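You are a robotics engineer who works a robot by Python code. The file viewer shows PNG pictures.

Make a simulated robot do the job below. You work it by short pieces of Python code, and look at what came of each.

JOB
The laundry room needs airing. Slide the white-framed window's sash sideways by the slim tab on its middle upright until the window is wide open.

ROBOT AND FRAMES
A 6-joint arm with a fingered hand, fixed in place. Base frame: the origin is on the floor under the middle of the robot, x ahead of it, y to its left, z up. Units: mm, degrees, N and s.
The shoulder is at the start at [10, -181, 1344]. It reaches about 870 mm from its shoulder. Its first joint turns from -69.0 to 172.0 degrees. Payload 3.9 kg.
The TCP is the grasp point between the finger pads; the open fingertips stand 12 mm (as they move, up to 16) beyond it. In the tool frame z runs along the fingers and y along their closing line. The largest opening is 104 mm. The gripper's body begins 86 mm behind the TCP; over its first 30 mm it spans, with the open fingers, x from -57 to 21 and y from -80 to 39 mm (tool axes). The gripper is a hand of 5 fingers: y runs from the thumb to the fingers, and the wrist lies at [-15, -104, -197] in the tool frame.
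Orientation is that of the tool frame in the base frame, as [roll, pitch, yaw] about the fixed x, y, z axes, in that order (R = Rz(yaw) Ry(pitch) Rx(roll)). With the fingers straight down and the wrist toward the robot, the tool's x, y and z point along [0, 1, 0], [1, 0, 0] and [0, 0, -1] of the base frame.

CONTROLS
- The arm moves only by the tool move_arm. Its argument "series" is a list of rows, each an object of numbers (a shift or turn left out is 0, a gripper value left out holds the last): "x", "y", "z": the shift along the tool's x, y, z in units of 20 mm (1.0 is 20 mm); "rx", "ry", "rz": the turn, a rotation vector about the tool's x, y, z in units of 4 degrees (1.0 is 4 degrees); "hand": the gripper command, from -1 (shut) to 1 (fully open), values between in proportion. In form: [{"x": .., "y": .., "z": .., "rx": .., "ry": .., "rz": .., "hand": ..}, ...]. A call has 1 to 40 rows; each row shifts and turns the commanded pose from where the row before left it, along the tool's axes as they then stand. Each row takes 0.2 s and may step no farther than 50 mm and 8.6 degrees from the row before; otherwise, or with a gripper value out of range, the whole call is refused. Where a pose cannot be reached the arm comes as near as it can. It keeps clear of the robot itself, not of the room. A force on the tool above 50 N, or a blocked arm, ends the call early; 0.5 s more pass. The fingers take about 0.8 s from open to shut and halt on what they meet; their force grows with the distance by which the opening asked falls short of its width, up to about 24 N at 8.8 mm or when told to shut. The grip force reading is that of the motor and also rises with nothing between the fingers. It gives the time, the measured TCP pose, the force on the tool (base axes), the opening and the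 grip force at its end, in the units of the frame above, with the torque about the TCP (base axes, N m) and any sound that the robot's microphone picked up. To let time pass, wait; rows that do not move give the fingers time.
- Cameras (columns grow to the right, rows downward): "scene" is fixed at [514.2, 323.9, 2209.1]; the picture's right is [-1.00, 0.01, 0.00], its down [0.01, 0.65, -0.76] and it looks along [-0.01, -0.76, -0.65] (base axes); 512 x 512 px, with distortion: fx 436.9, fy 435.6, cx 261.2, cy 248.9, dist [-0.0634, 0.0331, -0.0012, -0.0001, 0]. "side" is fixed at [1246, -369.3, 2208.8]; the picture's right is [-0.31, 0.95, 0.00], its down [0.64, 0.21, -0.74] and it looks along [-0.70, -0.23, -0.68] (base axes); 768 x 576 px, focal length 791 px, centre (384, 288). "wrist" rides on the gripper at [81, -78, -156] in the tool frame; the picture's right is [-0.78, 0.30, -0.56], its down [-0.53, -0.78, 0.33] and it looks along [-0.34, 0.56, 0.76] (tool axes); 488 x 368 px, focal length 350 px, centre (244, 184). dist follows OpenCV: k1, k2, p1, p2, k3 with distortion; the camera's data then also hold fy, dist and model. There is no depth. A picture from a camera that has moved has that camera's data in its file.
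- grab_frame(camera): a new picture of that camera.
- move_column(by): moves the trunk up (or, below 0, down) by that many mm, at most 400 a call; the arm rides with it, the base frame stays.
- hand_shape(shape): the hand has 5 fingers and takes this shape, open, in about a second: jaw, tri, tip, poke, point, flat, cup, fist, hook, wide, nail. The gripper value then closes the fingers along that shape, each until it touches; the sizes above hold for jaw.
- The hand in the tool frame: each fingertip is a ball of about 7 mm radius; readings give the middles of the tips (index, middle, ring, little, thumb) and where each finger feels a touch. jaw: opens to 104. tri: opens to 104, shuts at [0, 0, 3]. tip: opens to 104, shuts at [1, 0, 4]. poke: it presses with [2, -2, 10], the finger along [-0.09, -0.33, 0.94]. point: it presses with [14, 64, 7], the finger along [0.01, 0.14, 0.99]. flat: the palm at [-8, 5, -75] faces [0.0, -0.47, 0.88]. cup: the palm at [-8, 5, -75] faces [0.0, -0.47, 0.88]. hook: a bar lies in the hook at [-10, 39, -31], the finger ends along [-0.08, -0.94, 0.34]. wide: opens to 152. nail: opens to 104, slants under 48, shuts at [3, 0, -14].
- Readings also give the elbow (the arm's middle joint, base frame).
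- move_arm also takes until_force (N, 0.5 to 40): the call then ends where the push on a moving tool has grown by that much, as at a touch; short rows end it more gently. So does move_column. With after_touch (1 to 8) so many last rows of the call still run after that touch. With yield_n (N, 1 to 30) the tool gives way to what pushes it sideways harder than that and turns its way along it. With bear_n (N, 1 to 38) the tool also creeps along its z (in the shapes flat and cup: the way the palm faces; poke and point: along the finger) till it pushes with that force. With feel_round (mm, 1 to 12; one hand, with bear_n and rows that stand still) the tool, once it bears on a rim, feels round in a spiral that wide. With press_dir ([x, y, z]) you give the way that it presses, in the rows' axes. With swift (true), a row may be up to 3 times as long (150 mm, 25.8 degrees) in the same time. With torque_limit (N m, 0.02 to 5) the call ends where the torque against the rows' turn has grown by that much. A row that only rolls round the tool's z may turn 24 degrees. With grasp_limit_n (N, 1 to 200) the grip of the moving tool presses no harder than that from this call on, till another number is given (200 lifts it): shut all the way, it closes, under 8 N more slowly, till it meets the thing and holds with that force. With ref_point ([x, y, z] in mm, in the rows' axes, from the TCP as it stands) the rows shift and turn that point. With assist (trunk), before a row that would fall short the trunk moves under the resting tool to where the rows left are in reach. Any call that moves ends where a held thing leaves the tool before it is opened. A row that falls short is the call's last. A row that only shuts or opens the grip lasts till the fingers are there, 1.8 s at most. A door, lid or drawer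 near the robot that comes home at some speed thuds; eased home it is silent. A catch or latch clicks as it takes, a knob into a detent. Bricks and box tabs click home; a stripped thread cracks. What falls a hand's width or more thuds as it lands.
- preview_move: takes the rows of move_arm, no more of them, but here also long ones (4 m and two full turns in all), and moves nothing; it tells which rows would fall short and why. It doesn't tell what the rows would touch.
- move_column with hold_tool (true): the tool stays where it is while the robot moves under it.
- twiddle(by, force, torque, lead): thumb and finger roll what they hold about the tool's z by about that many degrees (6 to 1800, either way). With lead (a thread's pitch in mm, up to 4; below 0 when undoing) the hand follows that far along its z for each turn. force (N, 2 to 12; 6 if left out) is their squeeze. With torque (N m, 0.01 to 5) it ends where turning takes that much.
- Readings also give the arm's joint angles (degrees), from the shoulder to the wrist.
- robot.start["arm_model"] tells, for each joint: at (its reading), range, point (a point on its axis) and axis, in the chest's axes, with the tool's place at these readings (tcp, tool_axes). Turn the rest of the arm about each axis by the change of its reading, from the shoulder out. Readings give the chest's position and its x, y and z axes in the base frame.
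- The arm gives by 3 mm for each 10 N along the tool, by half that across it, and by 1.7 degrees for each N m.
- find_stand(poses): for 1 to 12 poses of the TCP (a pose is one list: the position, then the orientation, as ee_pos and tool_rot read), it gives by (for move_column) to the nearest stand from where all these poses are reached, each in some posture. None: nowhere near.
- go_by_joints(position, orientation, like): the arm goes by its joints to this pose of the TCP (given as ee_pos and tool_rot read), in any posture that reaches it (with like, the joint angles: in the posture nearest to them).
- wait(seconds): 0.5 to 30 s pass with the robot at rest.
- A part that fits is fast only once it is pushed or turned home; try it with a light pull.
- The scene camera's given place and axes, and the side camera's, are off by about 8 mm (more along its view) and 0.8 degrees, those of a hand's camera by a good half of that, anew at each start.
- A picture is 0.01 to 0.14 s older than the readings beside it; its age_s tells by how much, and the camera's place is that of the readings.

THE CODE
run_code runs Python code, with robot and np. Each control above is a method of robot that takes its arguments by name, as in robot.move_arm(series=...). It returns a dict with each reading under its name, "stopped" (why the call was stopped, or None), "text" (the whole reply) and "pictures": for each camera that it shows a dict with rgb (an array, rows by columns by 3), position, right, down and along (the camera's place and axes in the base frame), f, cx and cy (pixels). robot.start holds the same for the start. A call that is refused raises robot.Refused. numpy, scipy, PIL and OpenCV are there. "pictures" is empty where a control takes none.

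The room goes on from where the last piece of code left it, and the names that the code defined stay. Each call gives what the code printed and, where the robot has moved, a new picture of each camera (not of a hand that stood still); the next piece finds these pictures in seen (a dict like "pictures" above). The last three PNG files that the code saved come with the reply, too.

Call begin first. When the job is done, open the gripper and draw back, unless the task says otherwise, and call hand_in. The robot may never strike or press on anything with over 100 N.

Request:
begin()

```text
The code runs in /workdir/runs/start0.
time_s: 0.0
ee_pos: [591.3, -152.7, 1567.5]
tool_rot: [-179.9, -0.1, 90.0]
force: [0.1, 0.6, -0.6]
ft_torque: [0.01, 0.02, 0.01]
width: 103.5
grasp_force: 0.1
shape: jaw
fingertips: [[5.9, 58.5, 2.7], [-11.0, 58.5, 3.4], [-28.3, 59.2, -0.3], [-43.0, 57.2, -18.7], [-0.3, -58.8, 1.9]]
joint angles: [120.5, -7.3, 0.0, 23.4, -0.9, -106.8, 7.0]
elbow: [278.5, -139.3, 1534.6]
trunk travel left (down, up): [-446.0, 11.0]
chest position: [-26.9, -2.1, 1343.2]
chest axes: [[1.0, -0.0004, -0.0022], [0.0004, 1.0, 0.0016], [0.0022, -0.0016, 1.0]]
at 0 s; pictures: scene, wrist, side
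```

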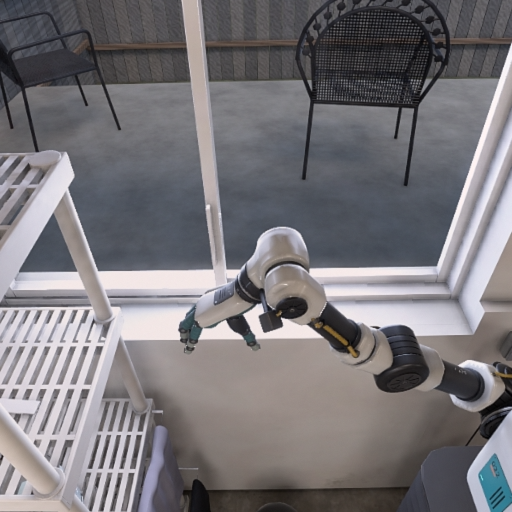

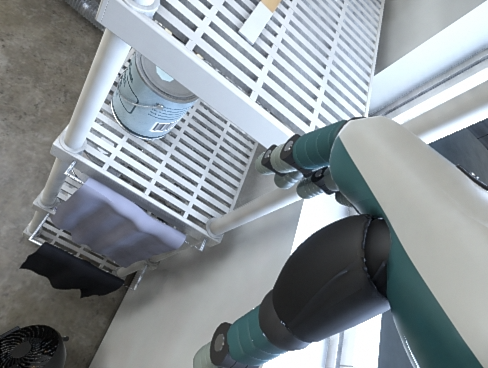

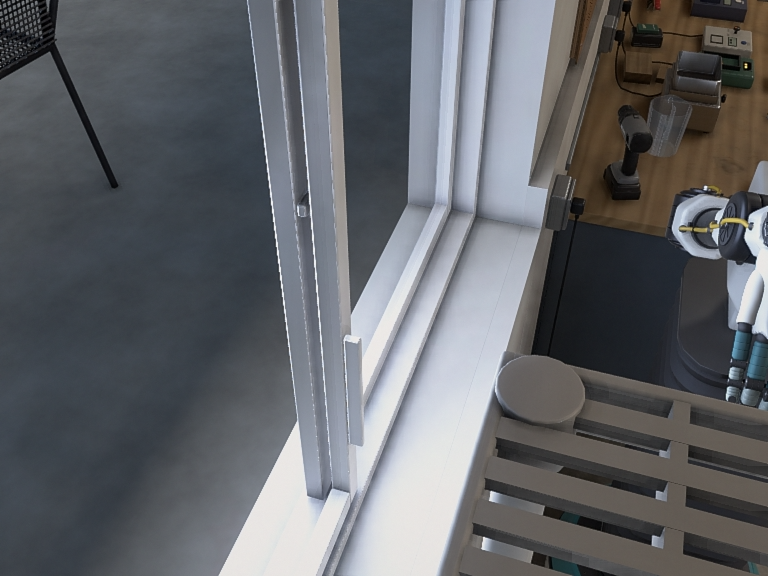

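```python
from PIL import Image
import cv2
s=robot.start
for k,v in s.items():
    if k!='pictures': print(k, v)
for c,p in s['pictures'].items():
    print(c,{k:v for k,v in p.items() if k!='rgb'})
def save(p,name,box=None,sc=2):
    im=Image.fromarray(np.asarray(p['rgb']).astype(np.uint8))
    if box: im=im.crop(box)
    im=im.resize((int(im.width*sc),int(im.height*sc)),Image.LANCZOS)
    im.save(name)
save(s['pictures']['scene'],'a.png',None,2.5)
save(s['pictures']['side'],'b.png',(200,150,560,576),3)
save(s['pictures']['scene'],'c.png',(150,160,300,340),6)
```

```text
stopped None
text time_s: 0.0
ee_pos: [591.3, -152.7, 1567.5]
tool_rot: [-179.9, -0.1, 90.0]
force: [0.1, 0.6, -0.6]
ft_torque: [0.01, 0.02, 0.01]
width: 103.5
grasp_force: 0.1
shape: jaw
fingertips: [[5.9, 58.5, 2.7], [-11.0, 58.5, 3.4], [-28.3, 59.2, -0.3], [-43.0, 57.2, -18.7], [-0.3, -58.8, 1.9]]
joint angles: [120.5, -7.3, 0.0, 23.4, -0.9, -106.8, 7.0]
elbow: [278.5, -139.3, 1534.6]
trunk travel left (down, up): [-446.0, 11.0]
chest position: [-26.9, -2.1, 1343.2]
chest axes: [[1.0, -0.0004, -0.0022], [0.0004, 1.0, 0.0016], [0.0022, -0.0016, 1.0]]
time_s 0.0
ee_pos [591.3, -152.7, 1567.5]
tool_rot [-179.9, -0.1, 90.0]
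force [0.1, 0.6, -0.6]
ft_torque [0.01, 0.02, 0.01]
width 103.5
grasp_force 0.1
shape jaw
fingertips [[5.9, 58.5, 2.7], [-11.0, 58.5, 3.4], [-28.3, 59.2, -0.3], [-43.0, 57.2, -18.7], [-0.3, -58.8, 1.9]]
joint angles [120.5, -7.3, 0.0, 23.4, -0.9, -106.8, 7.0]
elbow [278.5, -139.3, 1534.6]
trunk travel left (down, up) [-446.0, 11.0]
chest position [-26.9, -2.1, 1343.2]
chest axes [[1.0, -0.0004, -0.0022], [0.0004, 1.0, 0.0016], [0.0022, -0.0016, 1.0]]
arm_model {'at': [120.49, -7.27, 0.0, 23.37, -0.91, -106.85, 6.96], 'range': [[-66.0, 170.0], [-23.0, 147.0], [0.0, 0.0], [2.0, 144.0], [-164.0, 164.0], [-115.0, 115.0], [-172.0, 172.0]], 'point': [[37.8, -109.4, 1.3], [37.8, -179.1, 1.4], [122.6, -166.4, 51.5], [305.3, -136.9, 194.0], [385.8, -124.0, 254.4], [511.7, -161.1, 424.9], [544.9, -161.2, 381.0]], 'axis': [[0.0, -1.0, 0.0016], [0.5087, -0.0014, -0.8609], [0.0, 0.0, 0.0], [0.1089, -0.9919, 0.066], [0.5821, 0.1174, 0.8046], [0.0961, -0.9925, 0.0753], [0.604, -0.002, -0.797]], 'slides': [False, False, False, False, False, False, False], 'tcp': [616.7, -146.6, 227.9], 'tool_axes': [[0.0004, 1.0, -0.0022], [1.0, -0.0004, 0.0028], [0.0028, -0.0022, -1.0]]}
scene {'position': array([ 514.2,  323.9, 2209.1]), 'right': array([-0.9999,  0.0117,  0.    ]), 'down': array([ 0.0076,  0.6532, -0.7572]), 'along': array([-0.0089, -0.7571, -0.6532]), 'f': 436.9, 'cx': 261.2, 'cy': 248.9, 'fy': 435.6, 'dist': array([-0.0634,  0.0331, -0.0012, -0.0001,  0.    ]), 'model': 'radial', 'age_s': 0.073}
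wrist {'position': array([ 514.2,  -70.2, 1723.4]), 'right': array([ 0.2961, -0.776 ,  0.557 ]), 'down': array([-0.7778, -0.5343, -0.3308]), 'along': array([ 0.5543, -0.3353, -0.7617]), 'f': 350.5, 'cx': 244.0, 'cy': 184.0, 'age_s': 0.039}
side {'position': array([1246. , -369.3, 2208.8]), 'right': array([-0.3097,  0.9508,  0.    ]), 'down': array([ 0.6432,  0.2095, -0.7364]), 'along': array([-0.7002, -0.228 , -0.6765]), 'f': 791.3, 'cx': 384.0, 'cy': 288.0, 'age_s': 0.092}
at 0 s; pictures: a.png, b.png, c.png
```

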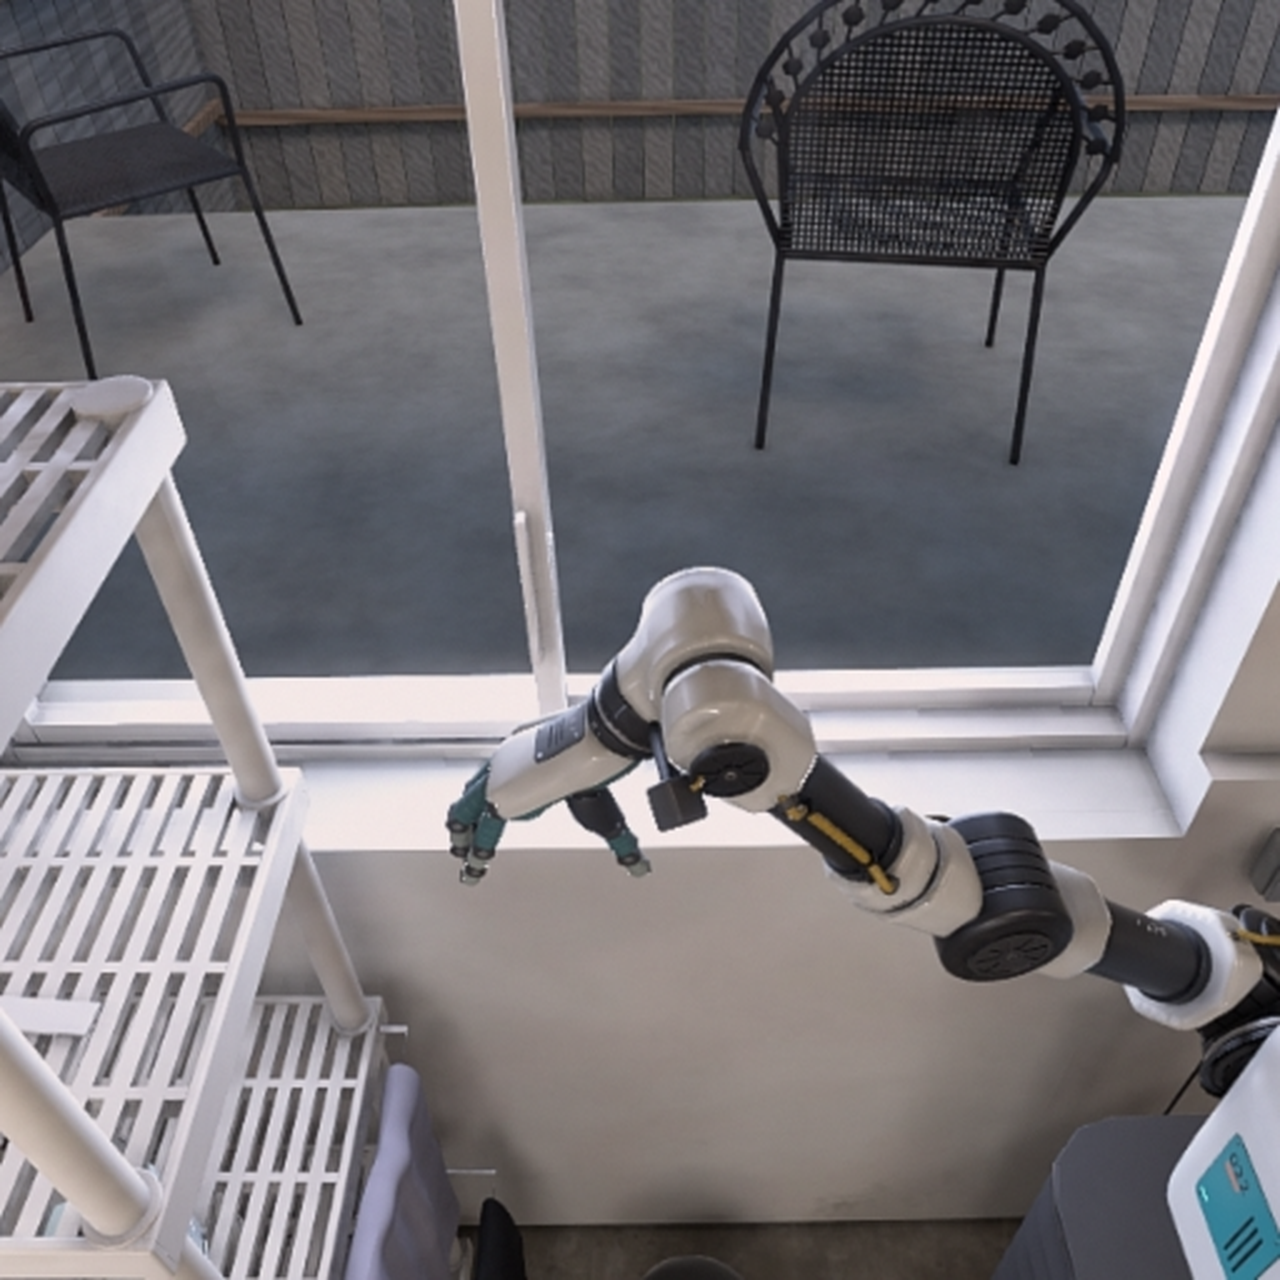

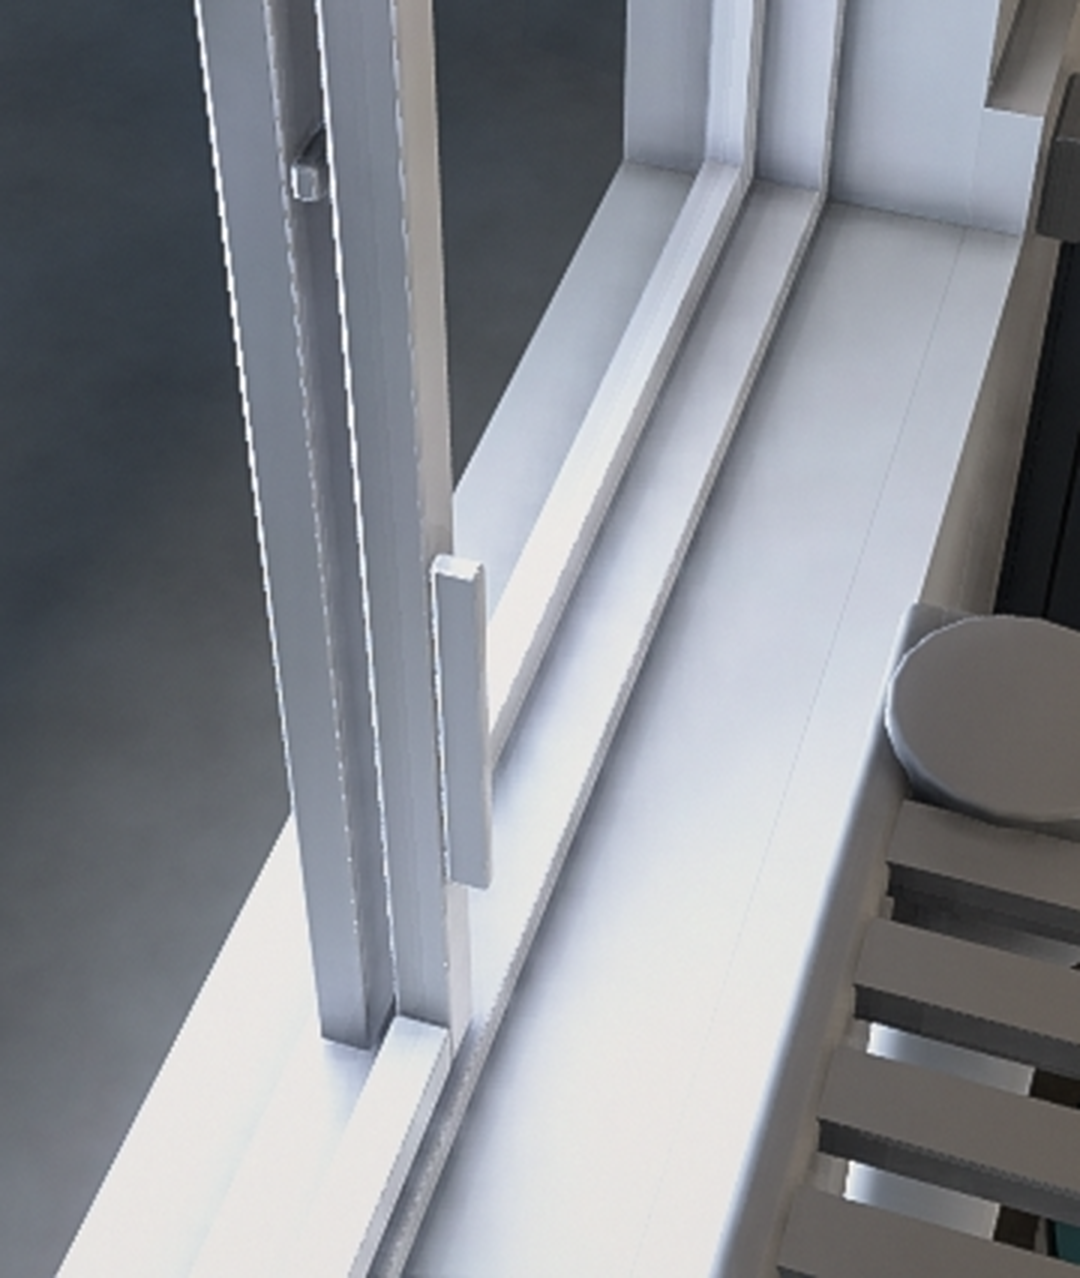

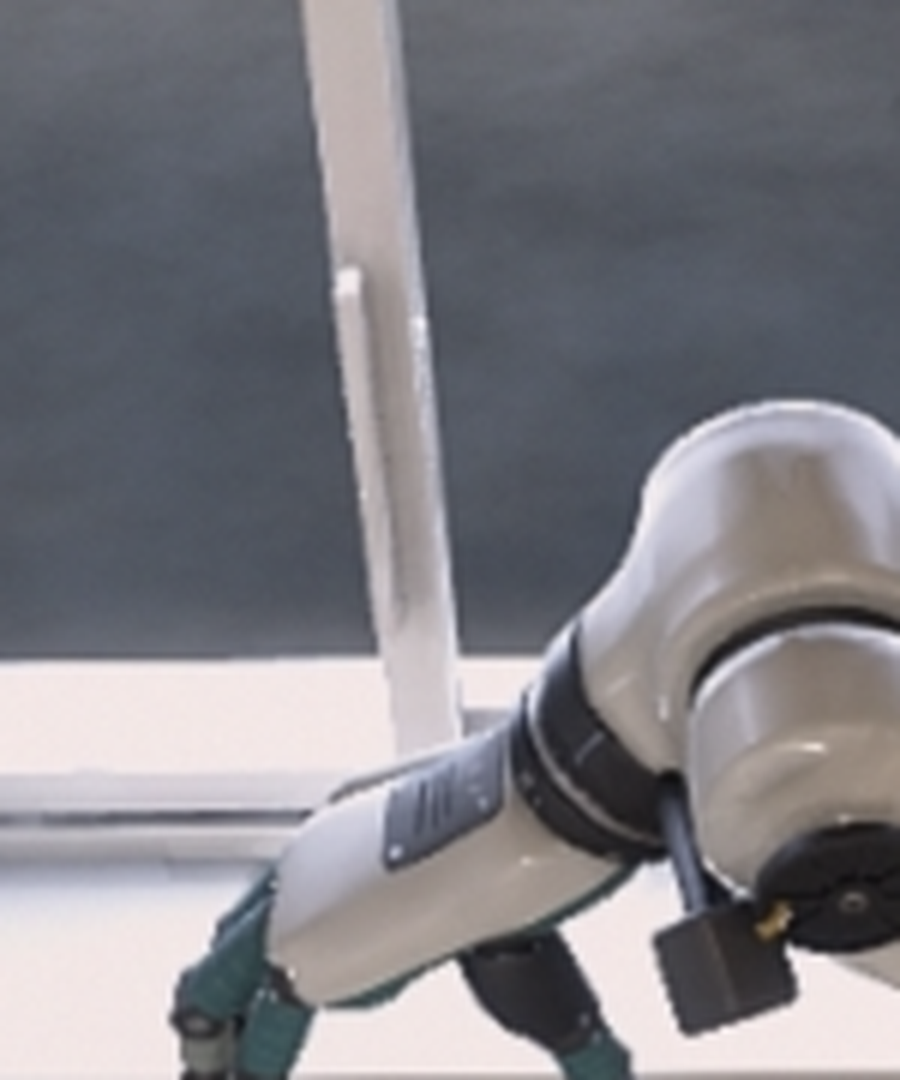

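```python
def ray(p,u,v):
    f=p['f']; fy=p.get('fy',f)
    if 'dist' in p:
        K=np.array([[f,0,p['cx']],[0,fy,p['cy']],[0,0,1]])
        x,y=cv2.undistortPoints(np.array([[[u,v]]],float),K,np.array(p['dist'],float))[0,0]
    else:
        x=(u-p['cx'])/f; y=(v-p['cy'])/fy
    d=x*np.array(p['right'])+y*np.array(p['down'])+np.array(p['along'])
    return np.array(p['position'],float), d/np.linalg.norm(d)
def tri(*rays):
    A=np.zeros((3,3));b=np.zeros(3)
    for o,d in rays:
        M=np.eye(3)-np.outer(d,d);A+=M;b+=M@o
    X=np.linalg.solve(A,b)
    return X.round(1),[round(float(np.linalg.norm(np.cross(X-o,d))),1) for o,d in rays]
def proj(p,X):
    d=np.array(X,float)-np.array(p['position'])
    c=np.array([d@p['right'],d@p['down'],d@p['along']])
    f=p['f']; fy=p.get('fy',f)
    K=np.array([[f,0,p['cx']],[0,fy,p['cy']],[0,0,1]])
    uv,_=cv2.projectPoints(c[None],np.zeros(3),np.zeros(3),K,np.array(p.get('dist',np.zeros(5)),float))
    return uv[0,0]
def onplane(p,u,v,ax,val):
    o,d=ray(p,u,v); t=(val-o[ax])/d[ax]; return (o+t*d).round(1)
S=s['pictures']['scene'];D=s['pictures']['side']
def sd(u,v): return ray(D,200+u/3-.5,150+v/3-.5)
def sc(u,v): return ray(S,u/2.5-.5,v/2.5-.5)
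def sc6(u,v): return ray(S,150+u/6-.5,160+v/6-.5)
print('tab top front',tri(sd(480,570),sc6(347,292)))
print('tab top back',tri(sd(437,566),sc6(349,270)))
print('tab bot front',tri(sd(488,885),sc6(387,635)))
print('sill corner right',tri(sd(1020,235),sc(1185,836)))
print('frame corner inner',tri(sd(828,203),sc(1143,748)))
print('fixed sash corner',tri(sd(738,166),sc(1092,668)))
print('shelf top corner',tri(sd(915,605),sc(165,380)))
print('shelf cap',tri(ray(D,540,388),sc(112,396)))
print(proj(S,s['ee_pos']),proj(D,s['ee_pos']))
```

```text
tab top front (array([ 646.2, -597. , 1547.7]), [6.9, 6.9])
tab top back (array([ 647.3, -614.7, 1546.2]), [7.6, 7.6])
tab bot front (array([ 644.4, -598.9, 1343.1]), [7.6, 7.6])
sill corner right (array([-125.3, -470.5, 1168.9]), [9.8, 9.8])
frame corner inner (array([-120.8, -609.7, 1170.5]), [12.0, 12.0])
fixed sash corner (array([ -43.7, -662.8, 1254.8]), [19.5, 19.5])
shelf top corner (array([ 873.1, -406.8, 1819.1]), [3.6, 3.6])
shelf cap (array([ 901.5, -378.3, 1822.6]), [3.0, 3.0])
[215.04682138 346.32273949] [767.69526436 378.62142916]
at 0 s; pictures: none, as the robot has not moved
```

```python
from scipy.spatial.transform import Rotation as Rot
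from scipy.optimize import least_squares
am=s['arm_model']
AT=np.array(am['at']);PT=np.array(am['point']);AX=np.array(am['axis']);RG=np.array(am['range'])
TCP0=np.array(am['tcp']);R0=np.array(am['tool_axes']).T
CP=np.array(s['chest position']);CA=np.array(s['chest axes']).T
def fk(q,dz=0,cp=None,ca=None):
    cp=CP if cp is None else cp; ca=CA if ca is None else ca
    R=np.eye(3);t=np.zeros(3);pts=[]
    for i in range(7):
        pts.append(R@PT[i]+t)
        if i==2: continue
        Ri=Rot.from_rotvec(AX[i]/np.linalg.norm(AX[i])*np.radians(q[i]-AT[i])).as_matrix()
        t=t+R@(PT[i]-Ri@PT[i]);R=R@Ri
    off=cp+np.array([0,0,dz])
    return ca@(R@TCP0+t)+off, ca@R@R0, np.array([ca@p+off for p in pts])
print(fk(AT))
IDX=[0,1,3,4,5,6]
def ik(P,R,q0,dz=0):
    def res(x):
        q=np.zeros(7);q[IDX]=x
        p,r,_=fk(q,dz)
        return np.r_[p-P,300*Rot.from_matrix(r@R.T).as_rotvec()]
    x0=np.clip(np.array(q0,float)[IDX],RG[IDX,0]+.01,RG[IDX,1]-.01)
    r=least_squares(res,x0,bounds=(RG[IDX,0],RG[IDX,1]),max_nfev=60)
    q=np.zeros(7);q[IDX]=r.x
    return q,np.linalg.norm(r.fun)
def allik(P,R,dz=0,n=16):
    out=[];rng=np.random.default_rng(0)
    for k in range(n):
        q0=rng.uniform(RG[:,0],RG[:,1]+1e-6)
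        q,e=ik(P,R,q0,dz)
        if e<1 and not any(np.abs(q-o).max()<2 for o in out): out.append(q)
    return out
def RA(yaw=0,pitch=0,flip=False):
    # tool z toward window (-y), y -> +x ; yaw about base z (positive: fingers point more to +x)
    B=np.array([[0,0,-1],[1,0,0],[0,-1,0]],float).T
    if flip: B=B@np.diag([-1,-1,1])
    return Rot.from_euler('z',yaw,degrees=True).as_matrix()@Rot.from_euler('x',pitch,degrees=True).as_matrix()@B
np.set_printoptions(suppress=True,precision=1,linewidth=160)
import time
t=time.time()
for flip,yaws in((False,[0,-20]),(True,[20,40])):
  for yaw in yaws:
    for x in (646,400,200,0):
        for q in allik(np.array([x,-603,1450.]),RA(yaw,0,flip),n=8):
            p,r,pts=fk(q)
            print(flip,yaw,x,q,'elb',pts[3],'wr',pts[5])
print(time.time()-t)
```

```text
(array([ 590.24274, -149.31132, 1569.5087 ]), array([[ 7.95160000e-04,  1.00000600e+00,  5.99120000e-04],
       [ 1.00000336e+00, -8.04480000e-04, -6.01120000e-04],
       [-6.00880000e-04,  5.99360000e-04, -1.00000968e+00]]), array([[  10.8591 , -111.5172 , 1344.2418 ],
       [  10.83144, -181.21736, 1344.23028],
       [  95.74674, -168.63144, 1394.16404],
       [ 278.77204, -139.43252, 1536.3093 ],
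       [ 359.41008, -126.66136, 1596.55284],
       [ 485.67034, -164.08452, 1766.7165 ],
       [ 518.77372, -164.12756, 1722.7433 ]]))
False 0 646 [ 72.4  31.6   0.   63.8 152.6  55.6 116.2] elb [ 288.4 -354.8 1287.2] wr [ 541.5 -405.8 1464.9]
False 0 646 [ 74.   20.7   0.   47.2 -47.8 -47.  -46.3] elb [ 316.5 -298.3 1287.1] wr [ 541.5 -405.8 1465. ]
False -20 646 [ 94.7  19.9   0.   23.9 108.3  57.4 145.9] elb [ 318.7 -293.7 1399.1] wr [ 615.2 -381.9 1464.9]
False -20 400 [ 47.9  59.8   0.  111.2 162.7  98.9 124.5] elb [ 154.3 -467.2 1254.7] wr [ 369.3 -381.9 1464.9]
False -20 400 [ -11.4  142.1    0.    98.2 -132.9   78.8 -161.8] elb [  91.5 -384.6 1594.4] wr [ 369.2 -381.9 1465. ]
False -20 400 [ 48.8  36.7   0.   99.4 -39.6 -86.1 -56.1] elb [ 230.  -378.9 1191.5] wr [ 369.3 -381.9 1465. ]
True 20 400 [ 48.9  42.7   0.  106.9 115.7 109.  -65.6] elb [ 213.4 -405.9 1206.8] wr [ 430.7 -381.9 1435. ]
True 40 400 [  -9.9  136.     0.   103.1 -134.3   96.2   19.3] elb [  81.1 -411.2 1573.6] wr [ 353.2 -384.8 1435. ]
True 40 400 [  -8.8  111.8    0.   116.9   23.1 -112.  -160.9] elb [  59.1 -488.5 1461.2] wr [ 353.3 -384.7 1435. ]
10.895712852478027
at 0 s; pictures: none, as the robot has not moved
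```

```python
AXN=np.array([a/np.linalg.norm(a) if np.linalg.norm(a)>0 else a for a in AX])
def rod(a,th):
    K=np.array([[0,-a[2],a[1]],[a[2],0,-a[0]],[-a[1],a[0],0]])
    return np.eye(3)+np.sin(th)[:,None,None]*K+(1-np.cos(th))[:,None,None]*(K@K)
def fkb(Q,cp,ca=CA):
    n=len(Q);R=np.tile(ca,(n,1,1));t=np.broadcast_to(cp,(n,3)).astype(float).copy();pts=[];axs=[]
    for i in IDX:
        pts.append(R@PT[i]+t);axs.append(R@AXN[i])
        Ri=rod(AXN[i],np.radians(Q[:,i]-AT[i]))
        t=t+np.einsum('nij,nj->ni',R,PT[i]-Ri@PT[i]);R=R@Ri
    return R@TCP0+t,R@R0,np.stack(pts,1),np.stack(axs,1)
def ikb(P,Rt,Q,cp,it=40,ca=CA):
    Q=Q.copy()
    for k in range(it):
        p,R,pts,axs=fkb(Q,cp,ca)
        e=np.c_[P-p,300*Rot.from_matrix(Rt@R.transpose(0,2,1)).as_rotvec()]
        J=np.concatenate([np.cross(axs,p[:,None]-pts),300*axs],2).transpose(0,2,1)
        lam=(20**2 if k<it-12 else 3**2)
        dq=np.linalg.solve(J.transpose(0,2,1)@J+lam*np.eye(6),(J.transpose(0,2,1)@e[...,None]))[...,0]
        m=np.abs(dq).max(1,keepdims=True);dq*=np.minimum(1,.4/np.maximum(m,1e-9))
        Q[:,IDX]=np.clip(Q[:,IDX]+np.degrees(dq),RG[IDX,0],RG[IDX,1])
    p,R,pts,axs=fkb(Q,cp,ca)
    e=np.linalg.norm(np.c_[P-p,300*Rot.from_matrix(Rt@R.transpose(0,2,1)).as_rotvec()],axis=1)
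    return Q,e,pts
import itertools
t=time.time()
xs=[646,550,450,350,250,150,50,-30]
for flip,yaw,seed in ((False,0,[60,30,0,80,-45,-70,-50]),(False,-20,[60,30,0,80,-45,-70,-50]),(False,0,[60,40,0,80,150,70,116])):
  for pitch in (0,-25,-45):
    print('flip',flip,'yaw',yaw,'pitch',pitch,'seed',seed[4])
    dzs=[0,-100,-200,-300,-400]
    C=list(itertools.product(dzs,xs))
    P=np.array([[x,-603,1500.] for dz,x in C]);cp=np.array([CP+[0,0,dz] for dz,x in C])
    Q,e,pts=ikb(P,RA(yaw,pitch,flip)[None],np.tile(np.array(seed,float),(len(C),1)),cp)
    for i,dz in enumerate(dzs):
        print('  %5d'%dz,' '.join(('[%4d %4d]'%(Q[k,5],pts[k,2,1]) if e[k]<2 else '[   ---   ]') for k in range(i*len(xs),(i+1)*len(xs))))
print(RA(0,-25)[:,2],time.time()-t)
```

```text
flip False yaw 0 pitch 0 seed -45
      0 [ -47 -293] [ -64 -327] [ -80 -390] [   ---   ] [   ---   ] [   ---   ] [   ---   ] [   ---   ]
   -100 [ -39 -286] [ -63 -306] [ -80 -347] [ -96 -408] [   ---   ] [   ---   ] [   ---   ] [   ---   ]
   -200 [   ---   ] [ -56 -286] [ -75 -310] [ -90 -342] [-104 -373] [-115 -394] [ -91 -466] [ -90 -440]
   -300 [   ---   ] [   ---   ] [ -63 -283] [ -80 -300] [ -92 -316] [-101 -325] [-106 -325] [-107 -318]
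   -400 [   ---   ] [   ---   ] [   ---   ] [   ---   ] [ -73 -280] [ -83 -285] [ -88 -285] [   ---   ]
flip False yaw 0 pitch -25 seed -45
      0 [ -29 -321] [ -42 -356] [ -58 -439] [   ---   ] [   ---   ] [   ---   ] [   ---   ] [   ---   ]
   -100 [ -27 -309] [ -43 -334] [ -59 -394] [   ---   ] [   ---   ] [   ---   ] [   ---   ] [   ---   ]
   -200 [   ---   ] [ -41 -311] [ -59 -348] [ -74 -405] [   ---   ] [   ---   ] [   ---   ] [   ---   ]
   -300 [   ---   ] [ -31 -293] [ -53 -311] [ -69 -340] [ -84 -369] [ -96 -387] [ -68 -461] [ -68 -436]
   -400 [   ---   ] [   ---   ] [ -34 -288] [ -58 -299] [ -72 -313] [ -83 -320] [ -90 -319] [ -93 -312]
flip False yaw 0 pitch -45 seed -45
      0 [ -20 -364] [ -25 -398] [ -46 -487] [   ---   ] [   ---   ] [   ---   ] [   ---   ] [   ---   ]
   -100 [ -15 -356] [ -22 -372] [ -38 -447] [   ---   ] [   ---   ] [   ---   ] [   ---   ] [   ---   ]
   -200 [ -15 -348] [ -22 -343] [ -40 -394] [ -50 -500] [   ---   ] [   ---   ] [   ---   ] [   ---   ]
   -300 [   ---   ] [ -16 -319] [ -39 -348] [ -56 -395] [ -68 -450] [   ---   ] [ -85 -503] [-106 -449]
   -400 [   ---   ] [   ---   ] [ -30 -311] [ -51 -336] [ -66 -360] [ -79 -374] [ -41 -437] [ -41 -414]
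flip False yaw -20 pitch 0 seed -45
      0 [   ---   ] [ -65 -296] [ -77 -335] [ -93 -401] [   ---   ] [   ---   ] [   ---   ] [   ---   ]
   -100 [   ---   ] [ -62 -284] [ -74 -312] [ -87 -353] [-101 -412] [   ---   ] [   ---   ] [   ---   ]
   -200 [   ---   ] [   ---   ] [ -69 -289] [ -80 -314] [ -91 -344] [-100 -371] [-106 -385] [-102 -460]
   -300 [   ---   ] [   ---   ] [   ---   ] [ -72 -286] [ -81 -301] [ -88 -314] [ -92 -321] [ -94 -319]
   -400 [   ---   ] [   ---   ] [   ---   ] [   ---   ] [   ---   ] [ -75 -280] [ -80 -284] [ -81 -283]
flip False yaw -20 pitch -25 seed -45
      0 [   ---   ] [ -50 -322] [ -61 -369] [ -81 -468] [   ---   ] [   ---   ] [   ---   ] [   ---   ]
   -100 [   ---   ] [ -47 -311] [ -58 -346] [ -72 -410] [   ---   ] [   ---   ] [   ---   ] [   ---   ]
   -200 [   ---   ] [ -44 -298] [ -53 -319] [ -66 -357] [ -80 -411] [ -94 -500] [   ---   ] [   ---   ]
   -300 [   ---   ] [   ---   ] [ -47 -297] [ -59 -316] [ -70 -341] [ -81 -364] [ -90 -374] [ -80 -454]
   -400 [   ---   ] [   ---   ] [   ---   ] [ -49 -289] [ -59 -300] [ -68 -310] [ -75 -314] [ -79 -311]
flip False yaw -20 pitch -45 seed -45
      0 [ -47 -330] [ -39 -359] [ -49 -415] [   ---   ] [   ---   ] [   ---   ] [   ---   ] [   ---   ]
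   -100 [   ---   ] [ -34 -348] [ -43 -393] [ -68 -504] [   ---   ] [   ---   ] [   ---   ] [   ---   ]
   -200 [   ---   ] [ -29 -333] [ -38 -360] [ -53 -418] [   ---   ] [   ---   ] [   ---   ] [   ---   ]
   -300 [   ---   ] [   ---   ] [ -33 -329] [ -47 -359] [ -61 -403] [ -74 -450] [ -76 -511] [ -78 -510]
   -400 [   ---   ] [   ---   ] [ -25 -314] [ -38 -318] [ -53 -338] [ -65 -355] [ -76 -361] [ -52 -430]
flip False yaw 0 pitch 0 seed 150
      0 [  55 -347] [   ---   ] [   ---   ] [   ---   ] [   ---   ] [   ---   ] [   ---   ] [   ---   ]
   -100 [  50 -325] [  71 -375] [   ---   ] [   ---   ] [   ---   ] [   ---   ] [   ---   ] [   ---   ]
   -200 [   ---   ] [  65 -340] [   ---   ] [   ---   ] [   ---   ] [   ---   ] [   ---   ] [   ---   ]
   -300 [   ---   ] [   ---   ] [  71 -336] [  88 -366] [ 100 -389] [ 109 -401] [   ---   ] [   ---   ]
   -400 [   ---   ] [   ---   ] [   ---   ] [   ---   ] [  83 -330] [  92 -338] [  97 -335] [   ---   ]
flip False yaw 0 pitch -25 seed 150
      0 [  37 -360] [  52 -427] [   ---   ] [   ---   ] [   ---   ] [   ---   ] [   ---   ] [   ---   ]
   -100 [  35 -347] [  52 -406] [   ---   ] [   ---   ] [   ---   ] [   ---   ] [   ---   ] [   ---   ]
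   -200 [  26 -318] [  49 -374] [   ---   ] [   ---   ] [   ---   ] [   ---   ] [   ---   ] [   ---   ]
   -300 [   ---   ] [  40 -339] [   ---   ] [   ---   ] [   ---   ] [   ---   ] [   ---   ] [   ---   ]
   -400 [   ---   ] [   ---   ] [  45 -334] [   ---   ] [   ---   ] [   ---   ] [   ---   ] [   ---   ]
flip False yaw 0 pitch -45 seed 150
      0 [  21 -366] [  36 -440] [  63 -512] [   ---   ] [   ---   ] [   ---   ] [   ---   ] [   ---   ]
   -100 [  17 -364] [  32 -430] [   ---   ] [   ---   ] [   ---   ] [   ---   ] [   ---   ] [   ---   ]
   -200 [  12 -346] [   ---   ] [   ---   ] [   ---   ] [   ---   ] [   ---   ] [   ---   ] [   ---   ]
   -300 [   ---   ] [   ---   ] [   ---   ] [   ---   ] [   ---   ] [   ---   ] [   ---   ] [   ---   ]
   -400 [   ---   ] [   ---   ] [   ---   ] [   ---   ] [   ---   ] [   ---   ] [   ---   ] [   ---   ]
[ 0.  -0.9  0.4] 0.8814864158630371
at 0 s; pictures: none, as the robot has not moved
```

```python
last=dict(s)
def Rof(r): return Rot.from_euler('xyz',r['tool_rot'],degrees=True).as_matrix()
def eul(R): return Rot.from_matrix(R).as_euler('xyz',degrees=True).tolist()
def mkrows(way,step=25,ang=5,hand=None,start=None):
    P=np.array(last['ee_pos'],float) if start is None else np.array(start[0],float)
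    R=Rof(last) if start is None else start[1]
    rows=[];poses=[]
    for P1,R1 in way:
        P1=np.array(P1,float)
        rv=Rot.from_matrix(R.T@R1).as_rotvec()
        n=max(1,int(np.ceil(max(np.linalg.norm(P1-P)/step,np.degrees(np.linalg.norm(rv))/ang))))
        dP=(P1-P)/n;dR=Rot.from_rotvec(rv/n).as_matrix()
        for k in range(n):
            d=R.T@dP/20;a=np.degrees(rv/n)/4
            row=dict(x=float(d[0]),y=float(d[1]),z=float(d[2]),rx=float(a[0]),ry=float(a[1]),rz=float(a[2]))
            if hand is not None: row['hand']=hand
            rows.append(row);P=P+dP;R=R@dR;poses.append((P.copy(),R.copy()))
    return rows,poses
def simway(poses,every=3,cp=None):
    Q=np.array([last['joint angles']],float)
    cp=np.array(last['chest position']) if cp is None else cp
    ca=np.array(last['chest axes']).T
    for k,(P,R) in enumerate(poses):
        Q,e,pts=ikb(P[None],R[None],Q,cp,it=20,ca=ca)
        if k%every==0 or k==len(poses)-1 or e[0]>2: print(k,P,Q[0],'err %.1f'%e[0],'elb',pts[0,2],'wr',pts[0,4])
def show(r):
    global last
    last=r
    print(r['text'])
    if r['stopped']: print('STOPPED',r['stopped'])
    return r
def mv(way,step=25,ang=5,hand=None,**kw):
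    rows,_=mkrows(way,step,ang,hand)
    return show(robot.move_arm(series=rows,**kw))
way=[([600,-440,1490],RA(0,-15))]
rows,poses=mkrows(way,ang=4)
simway(poses,2)
print(robot.preview_move(series=rows)['text'])
for x,yaw in ((646,0),(400,-10),(200,-15),(-40,-20)):
    print(x,robot.find_stand(poses=[[x,-603,1495]+eul(RA(yaw,-15))])['text'])
```

```text
0 [ 591.6 -163.3 1564.6] [ 119.4   -7.2    0.    24.3   -4.1 -107.1    3.6] err 0.0 elb [ 282.6 -139.9 1531. ] wr [ 487.5 -165.2 1762.6]
2 [ 592.3 -184.6 1558.9] [ 116.7   -7.7    0.    27.4  -11.1 -107.6   -2.7] err 0.0 elb [ 290.6 -136.9 1518. ] wr [ 488.1 -159.7 1755.3]
4 [ 592.9 -205.9 1553.1] [ 113.2   -8.2    0.    31.6  -18.3 -107.7   -9.4] err 0.0 elb [ 300.3 -134.1 1500.5] wr [ 488.8 -154.6 1744.4]
6 [ 593.6 -227.2 1547.4] [ 109.2   -8.6    0.    36.4  -25.4 -107.1  -16.3] err 0.0 elb [ 310.2 -132.  1479.9] wr [ 489.4 -150.5 1729.9]
8 [ 594.2 -248.5 1541.7] [ 104.9   -8.8    0.    41.5  -32.3 -105.6  -23.3] err 0.0 elb [ 319.4 -130.6 1456.8] wr [ 490.  -147.8 1712.1]
10 [ 594.8 -269.7 1535.9] [ 100.3   -8.9    0.    46.6  -38.8 -103.   -30.2] err 0.0 elb [ 327.4 -130.4 1431.6] wr [ 490.6 -146.9 1691.1]
12 [ 595.5 -291.  1530.2] [ 95.5  -8.7   0.   51.8 -44.6 -99.4 -36.7] err 0.0 elb [ 333.8 -131.5 1404.8] wr [ 491.2 -148.3 1667.3]
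14 [ 596.1 -312.3 1524.4] [ 90.5  -8.2   0.   56.8 -49.5 -94.9 -42.6] err 0.0 elb [ 338.2 -134.2 1376.7] wr [ 491.8 -152.4 1641. ]
16 [ 596.8 -333.6 1518.7] [ 85.5  -7.3   0.   61.6 -53.5 -89.5 -48. ] err 0.0 elb [ 340.4 -139.1 1347.8] wr [ 492.4 -159.3 1612.5]
18 [ 597.4 -354.9 1513. ] [ 80.4  -6.    0.   66.  -56.6 -83.5 -52.5] err 0.0 elb [ 340.3 -146.6 1318.4] wr [ 493.  -169.5 1582.3]
20 [ 598.1 -376.2 1507.2] [ 75.3  -4.2   0.   69.9 -58.8 -76.9 -56.2] err 0.0 elb [ 337.7 -157.2 1289.2] wr [ 493.7 -183.2 1550.8]
22 [ 598.7 -397.4 1501.5] [ 70.4  -1.7   0.   73.2 -60.2 -69.8 -58.9] err 0.0 elb [ 332.4 -171.6 1260.9] wr [ 494.3 -200.3 1518.5]
24 [ 599.4 -418.7 1495.7] [ 65.6   1.5   0.   75.6 -61.3 -62.5 -60.4] err 0.0 elb [ 324.3 -190.1 1234.4] wr [ 494.9 -221.1 1485.9]
26 [ 600. -440. 1490.] [ 61.    5.5   0.   76.9 -62.5 -55.  -60.3] err 0.0 elb [ 313.4 -213.  1210.5] wr [ 495.5 -245.6 1453.5]
every row is in reach
fingertips at the last pose, as now bent (base frame): [[656.0, -442.0, 1487.0], [657.0, -439.0, 1503.0], [657.0, -430.0, 1519.0], [655.0, -408.0, 1528.0], [539.0, -439.0, 1492.0]]
646 by: 0.0
400 by: 0.0
200 by: -200.0
-40 by: -200.0
at 0 s; pictures: scene, wrist, side
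```

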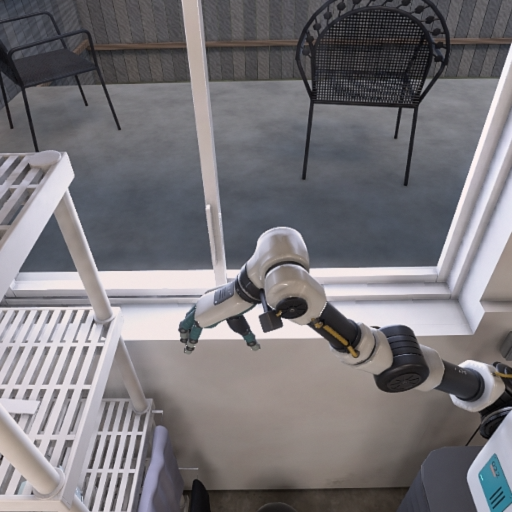

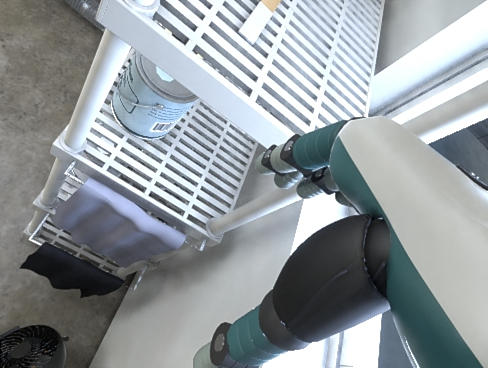

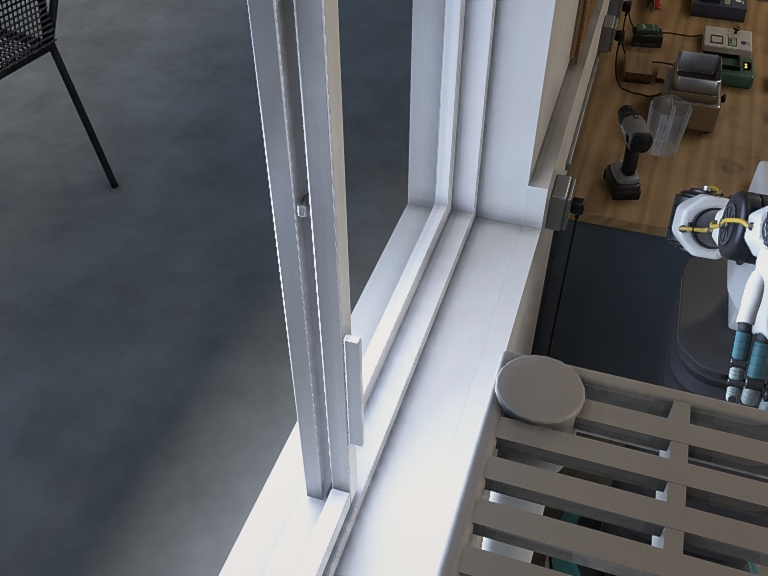

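```python
r=mv(way,ang=4)
W1=r['pictures'].get('wrist') if r['pictures'] else None
print(list(r['pictures']))
```

```text
time_s: 6.5
ee_pos: [598.6, -439.2, 1490.6]
tool_rot: [-0.7, 75.0, -90.6]
force: [0.1, -1.1, 0.4]
ft_torque: [0.0, -0.01, 0.03]
width: 103.5
grasp_force: 0.1
shape: jaw
fingertips: [[5.9, 58.5, 2.7], [-11.0, 58.5, 3.4], [-28.3, 59.2, -0.3], [-43.0, 57.2, -18.7], [-0.3, -58.8, 1.9]]
joint angles: [61.1, 4.8, 0.0, 77.8, -62.6, -55.4, -61.5]
elbow: [313.3, -208.1, 1209.6]
joints allow a turn about the tool's z of: [120.0, -90.0]
trunk travel left (down, up): [-446.0, 11.0]
chest position: [-26.9, -3.8, 1343.3]
chest axes: [[1.0, 0.0, -0.0024], [0.0, 1.0, 0.0024], [0.0024, -0.0024, 1.0]]
[]
at 7 s; pictures: scene, wrist, side
```

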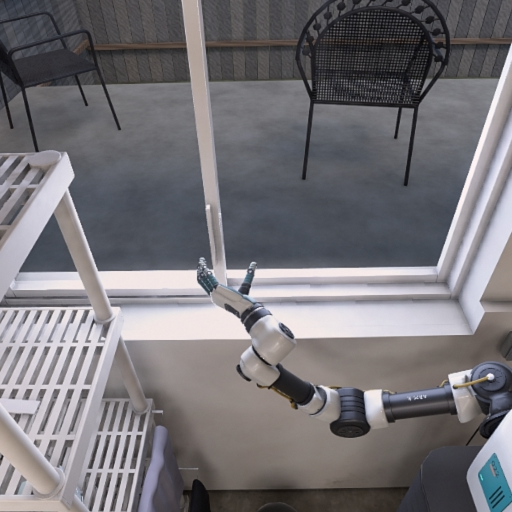

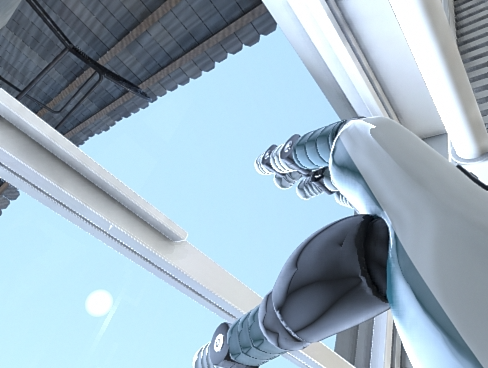

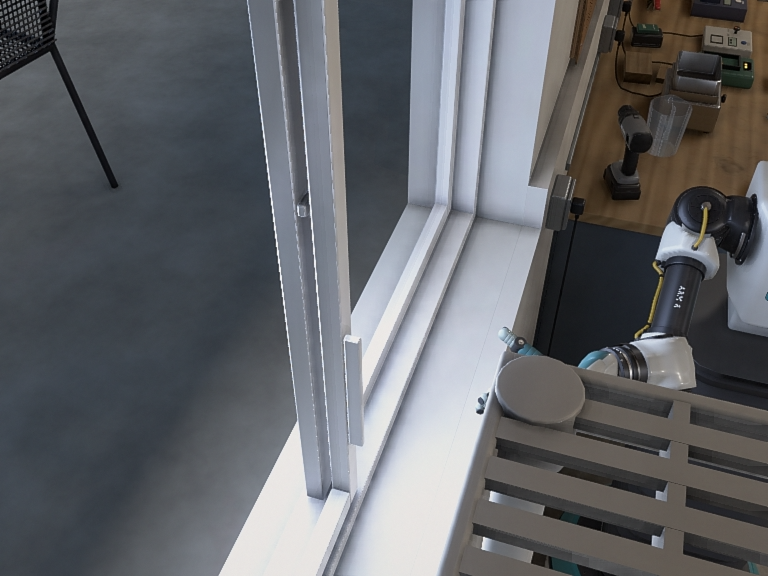

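```python
V1=dict(seen);L1=last
save(V1['wrist'],'a.png',(0,60,300,368),4)
r=mv([([690,-490,1480],RA(0,-15))])
V2={c:robot.grab_frame(camera=c)['pictures'][c] for c in ('wrist','side','scene')};L2=last
save(V2['wrist'],'b.png',(0,60,300,368),4)
```

```text
time_s: 8.0
ee_pos: [691.1, -487.8, 1481.9]
tool_rot: [-0.3, 75.0, -90.3]
force: [1.2, 0.0, 0.4]
ft_torque: [-0.02, -0.01, 0.0]
width: 103.7
grasp_force: 0.1
shape: jaw
fingertips: [[5.9, 58.5, 2.7], [-11.0, 58.5, 3.4], [-28.3, 59.2, -0.3], [-43.0, 57.2, -18.7], [-0.3, -58.8, 1.9]]
joint angles: [74.0, 10.1, 0.0, 42.9, -75.6, -43.5, -36.0]
elbow: [332.8, -239.0, 1286.6]
joints allow a turn about the tool's z of: [60.0, -40.0]
trunk travel left (down, up): [-446.0, 11.0]
chest position: [-26.6, -4.4, 1342.8]
chest axes: [[1.0, 0.0, -0.0029], [0.0, 1.0, 0.0028], [0.0029, -0.0028, 1.0]]
at 8 s; pictures: scene, wrist, side, a.png, b.png
```

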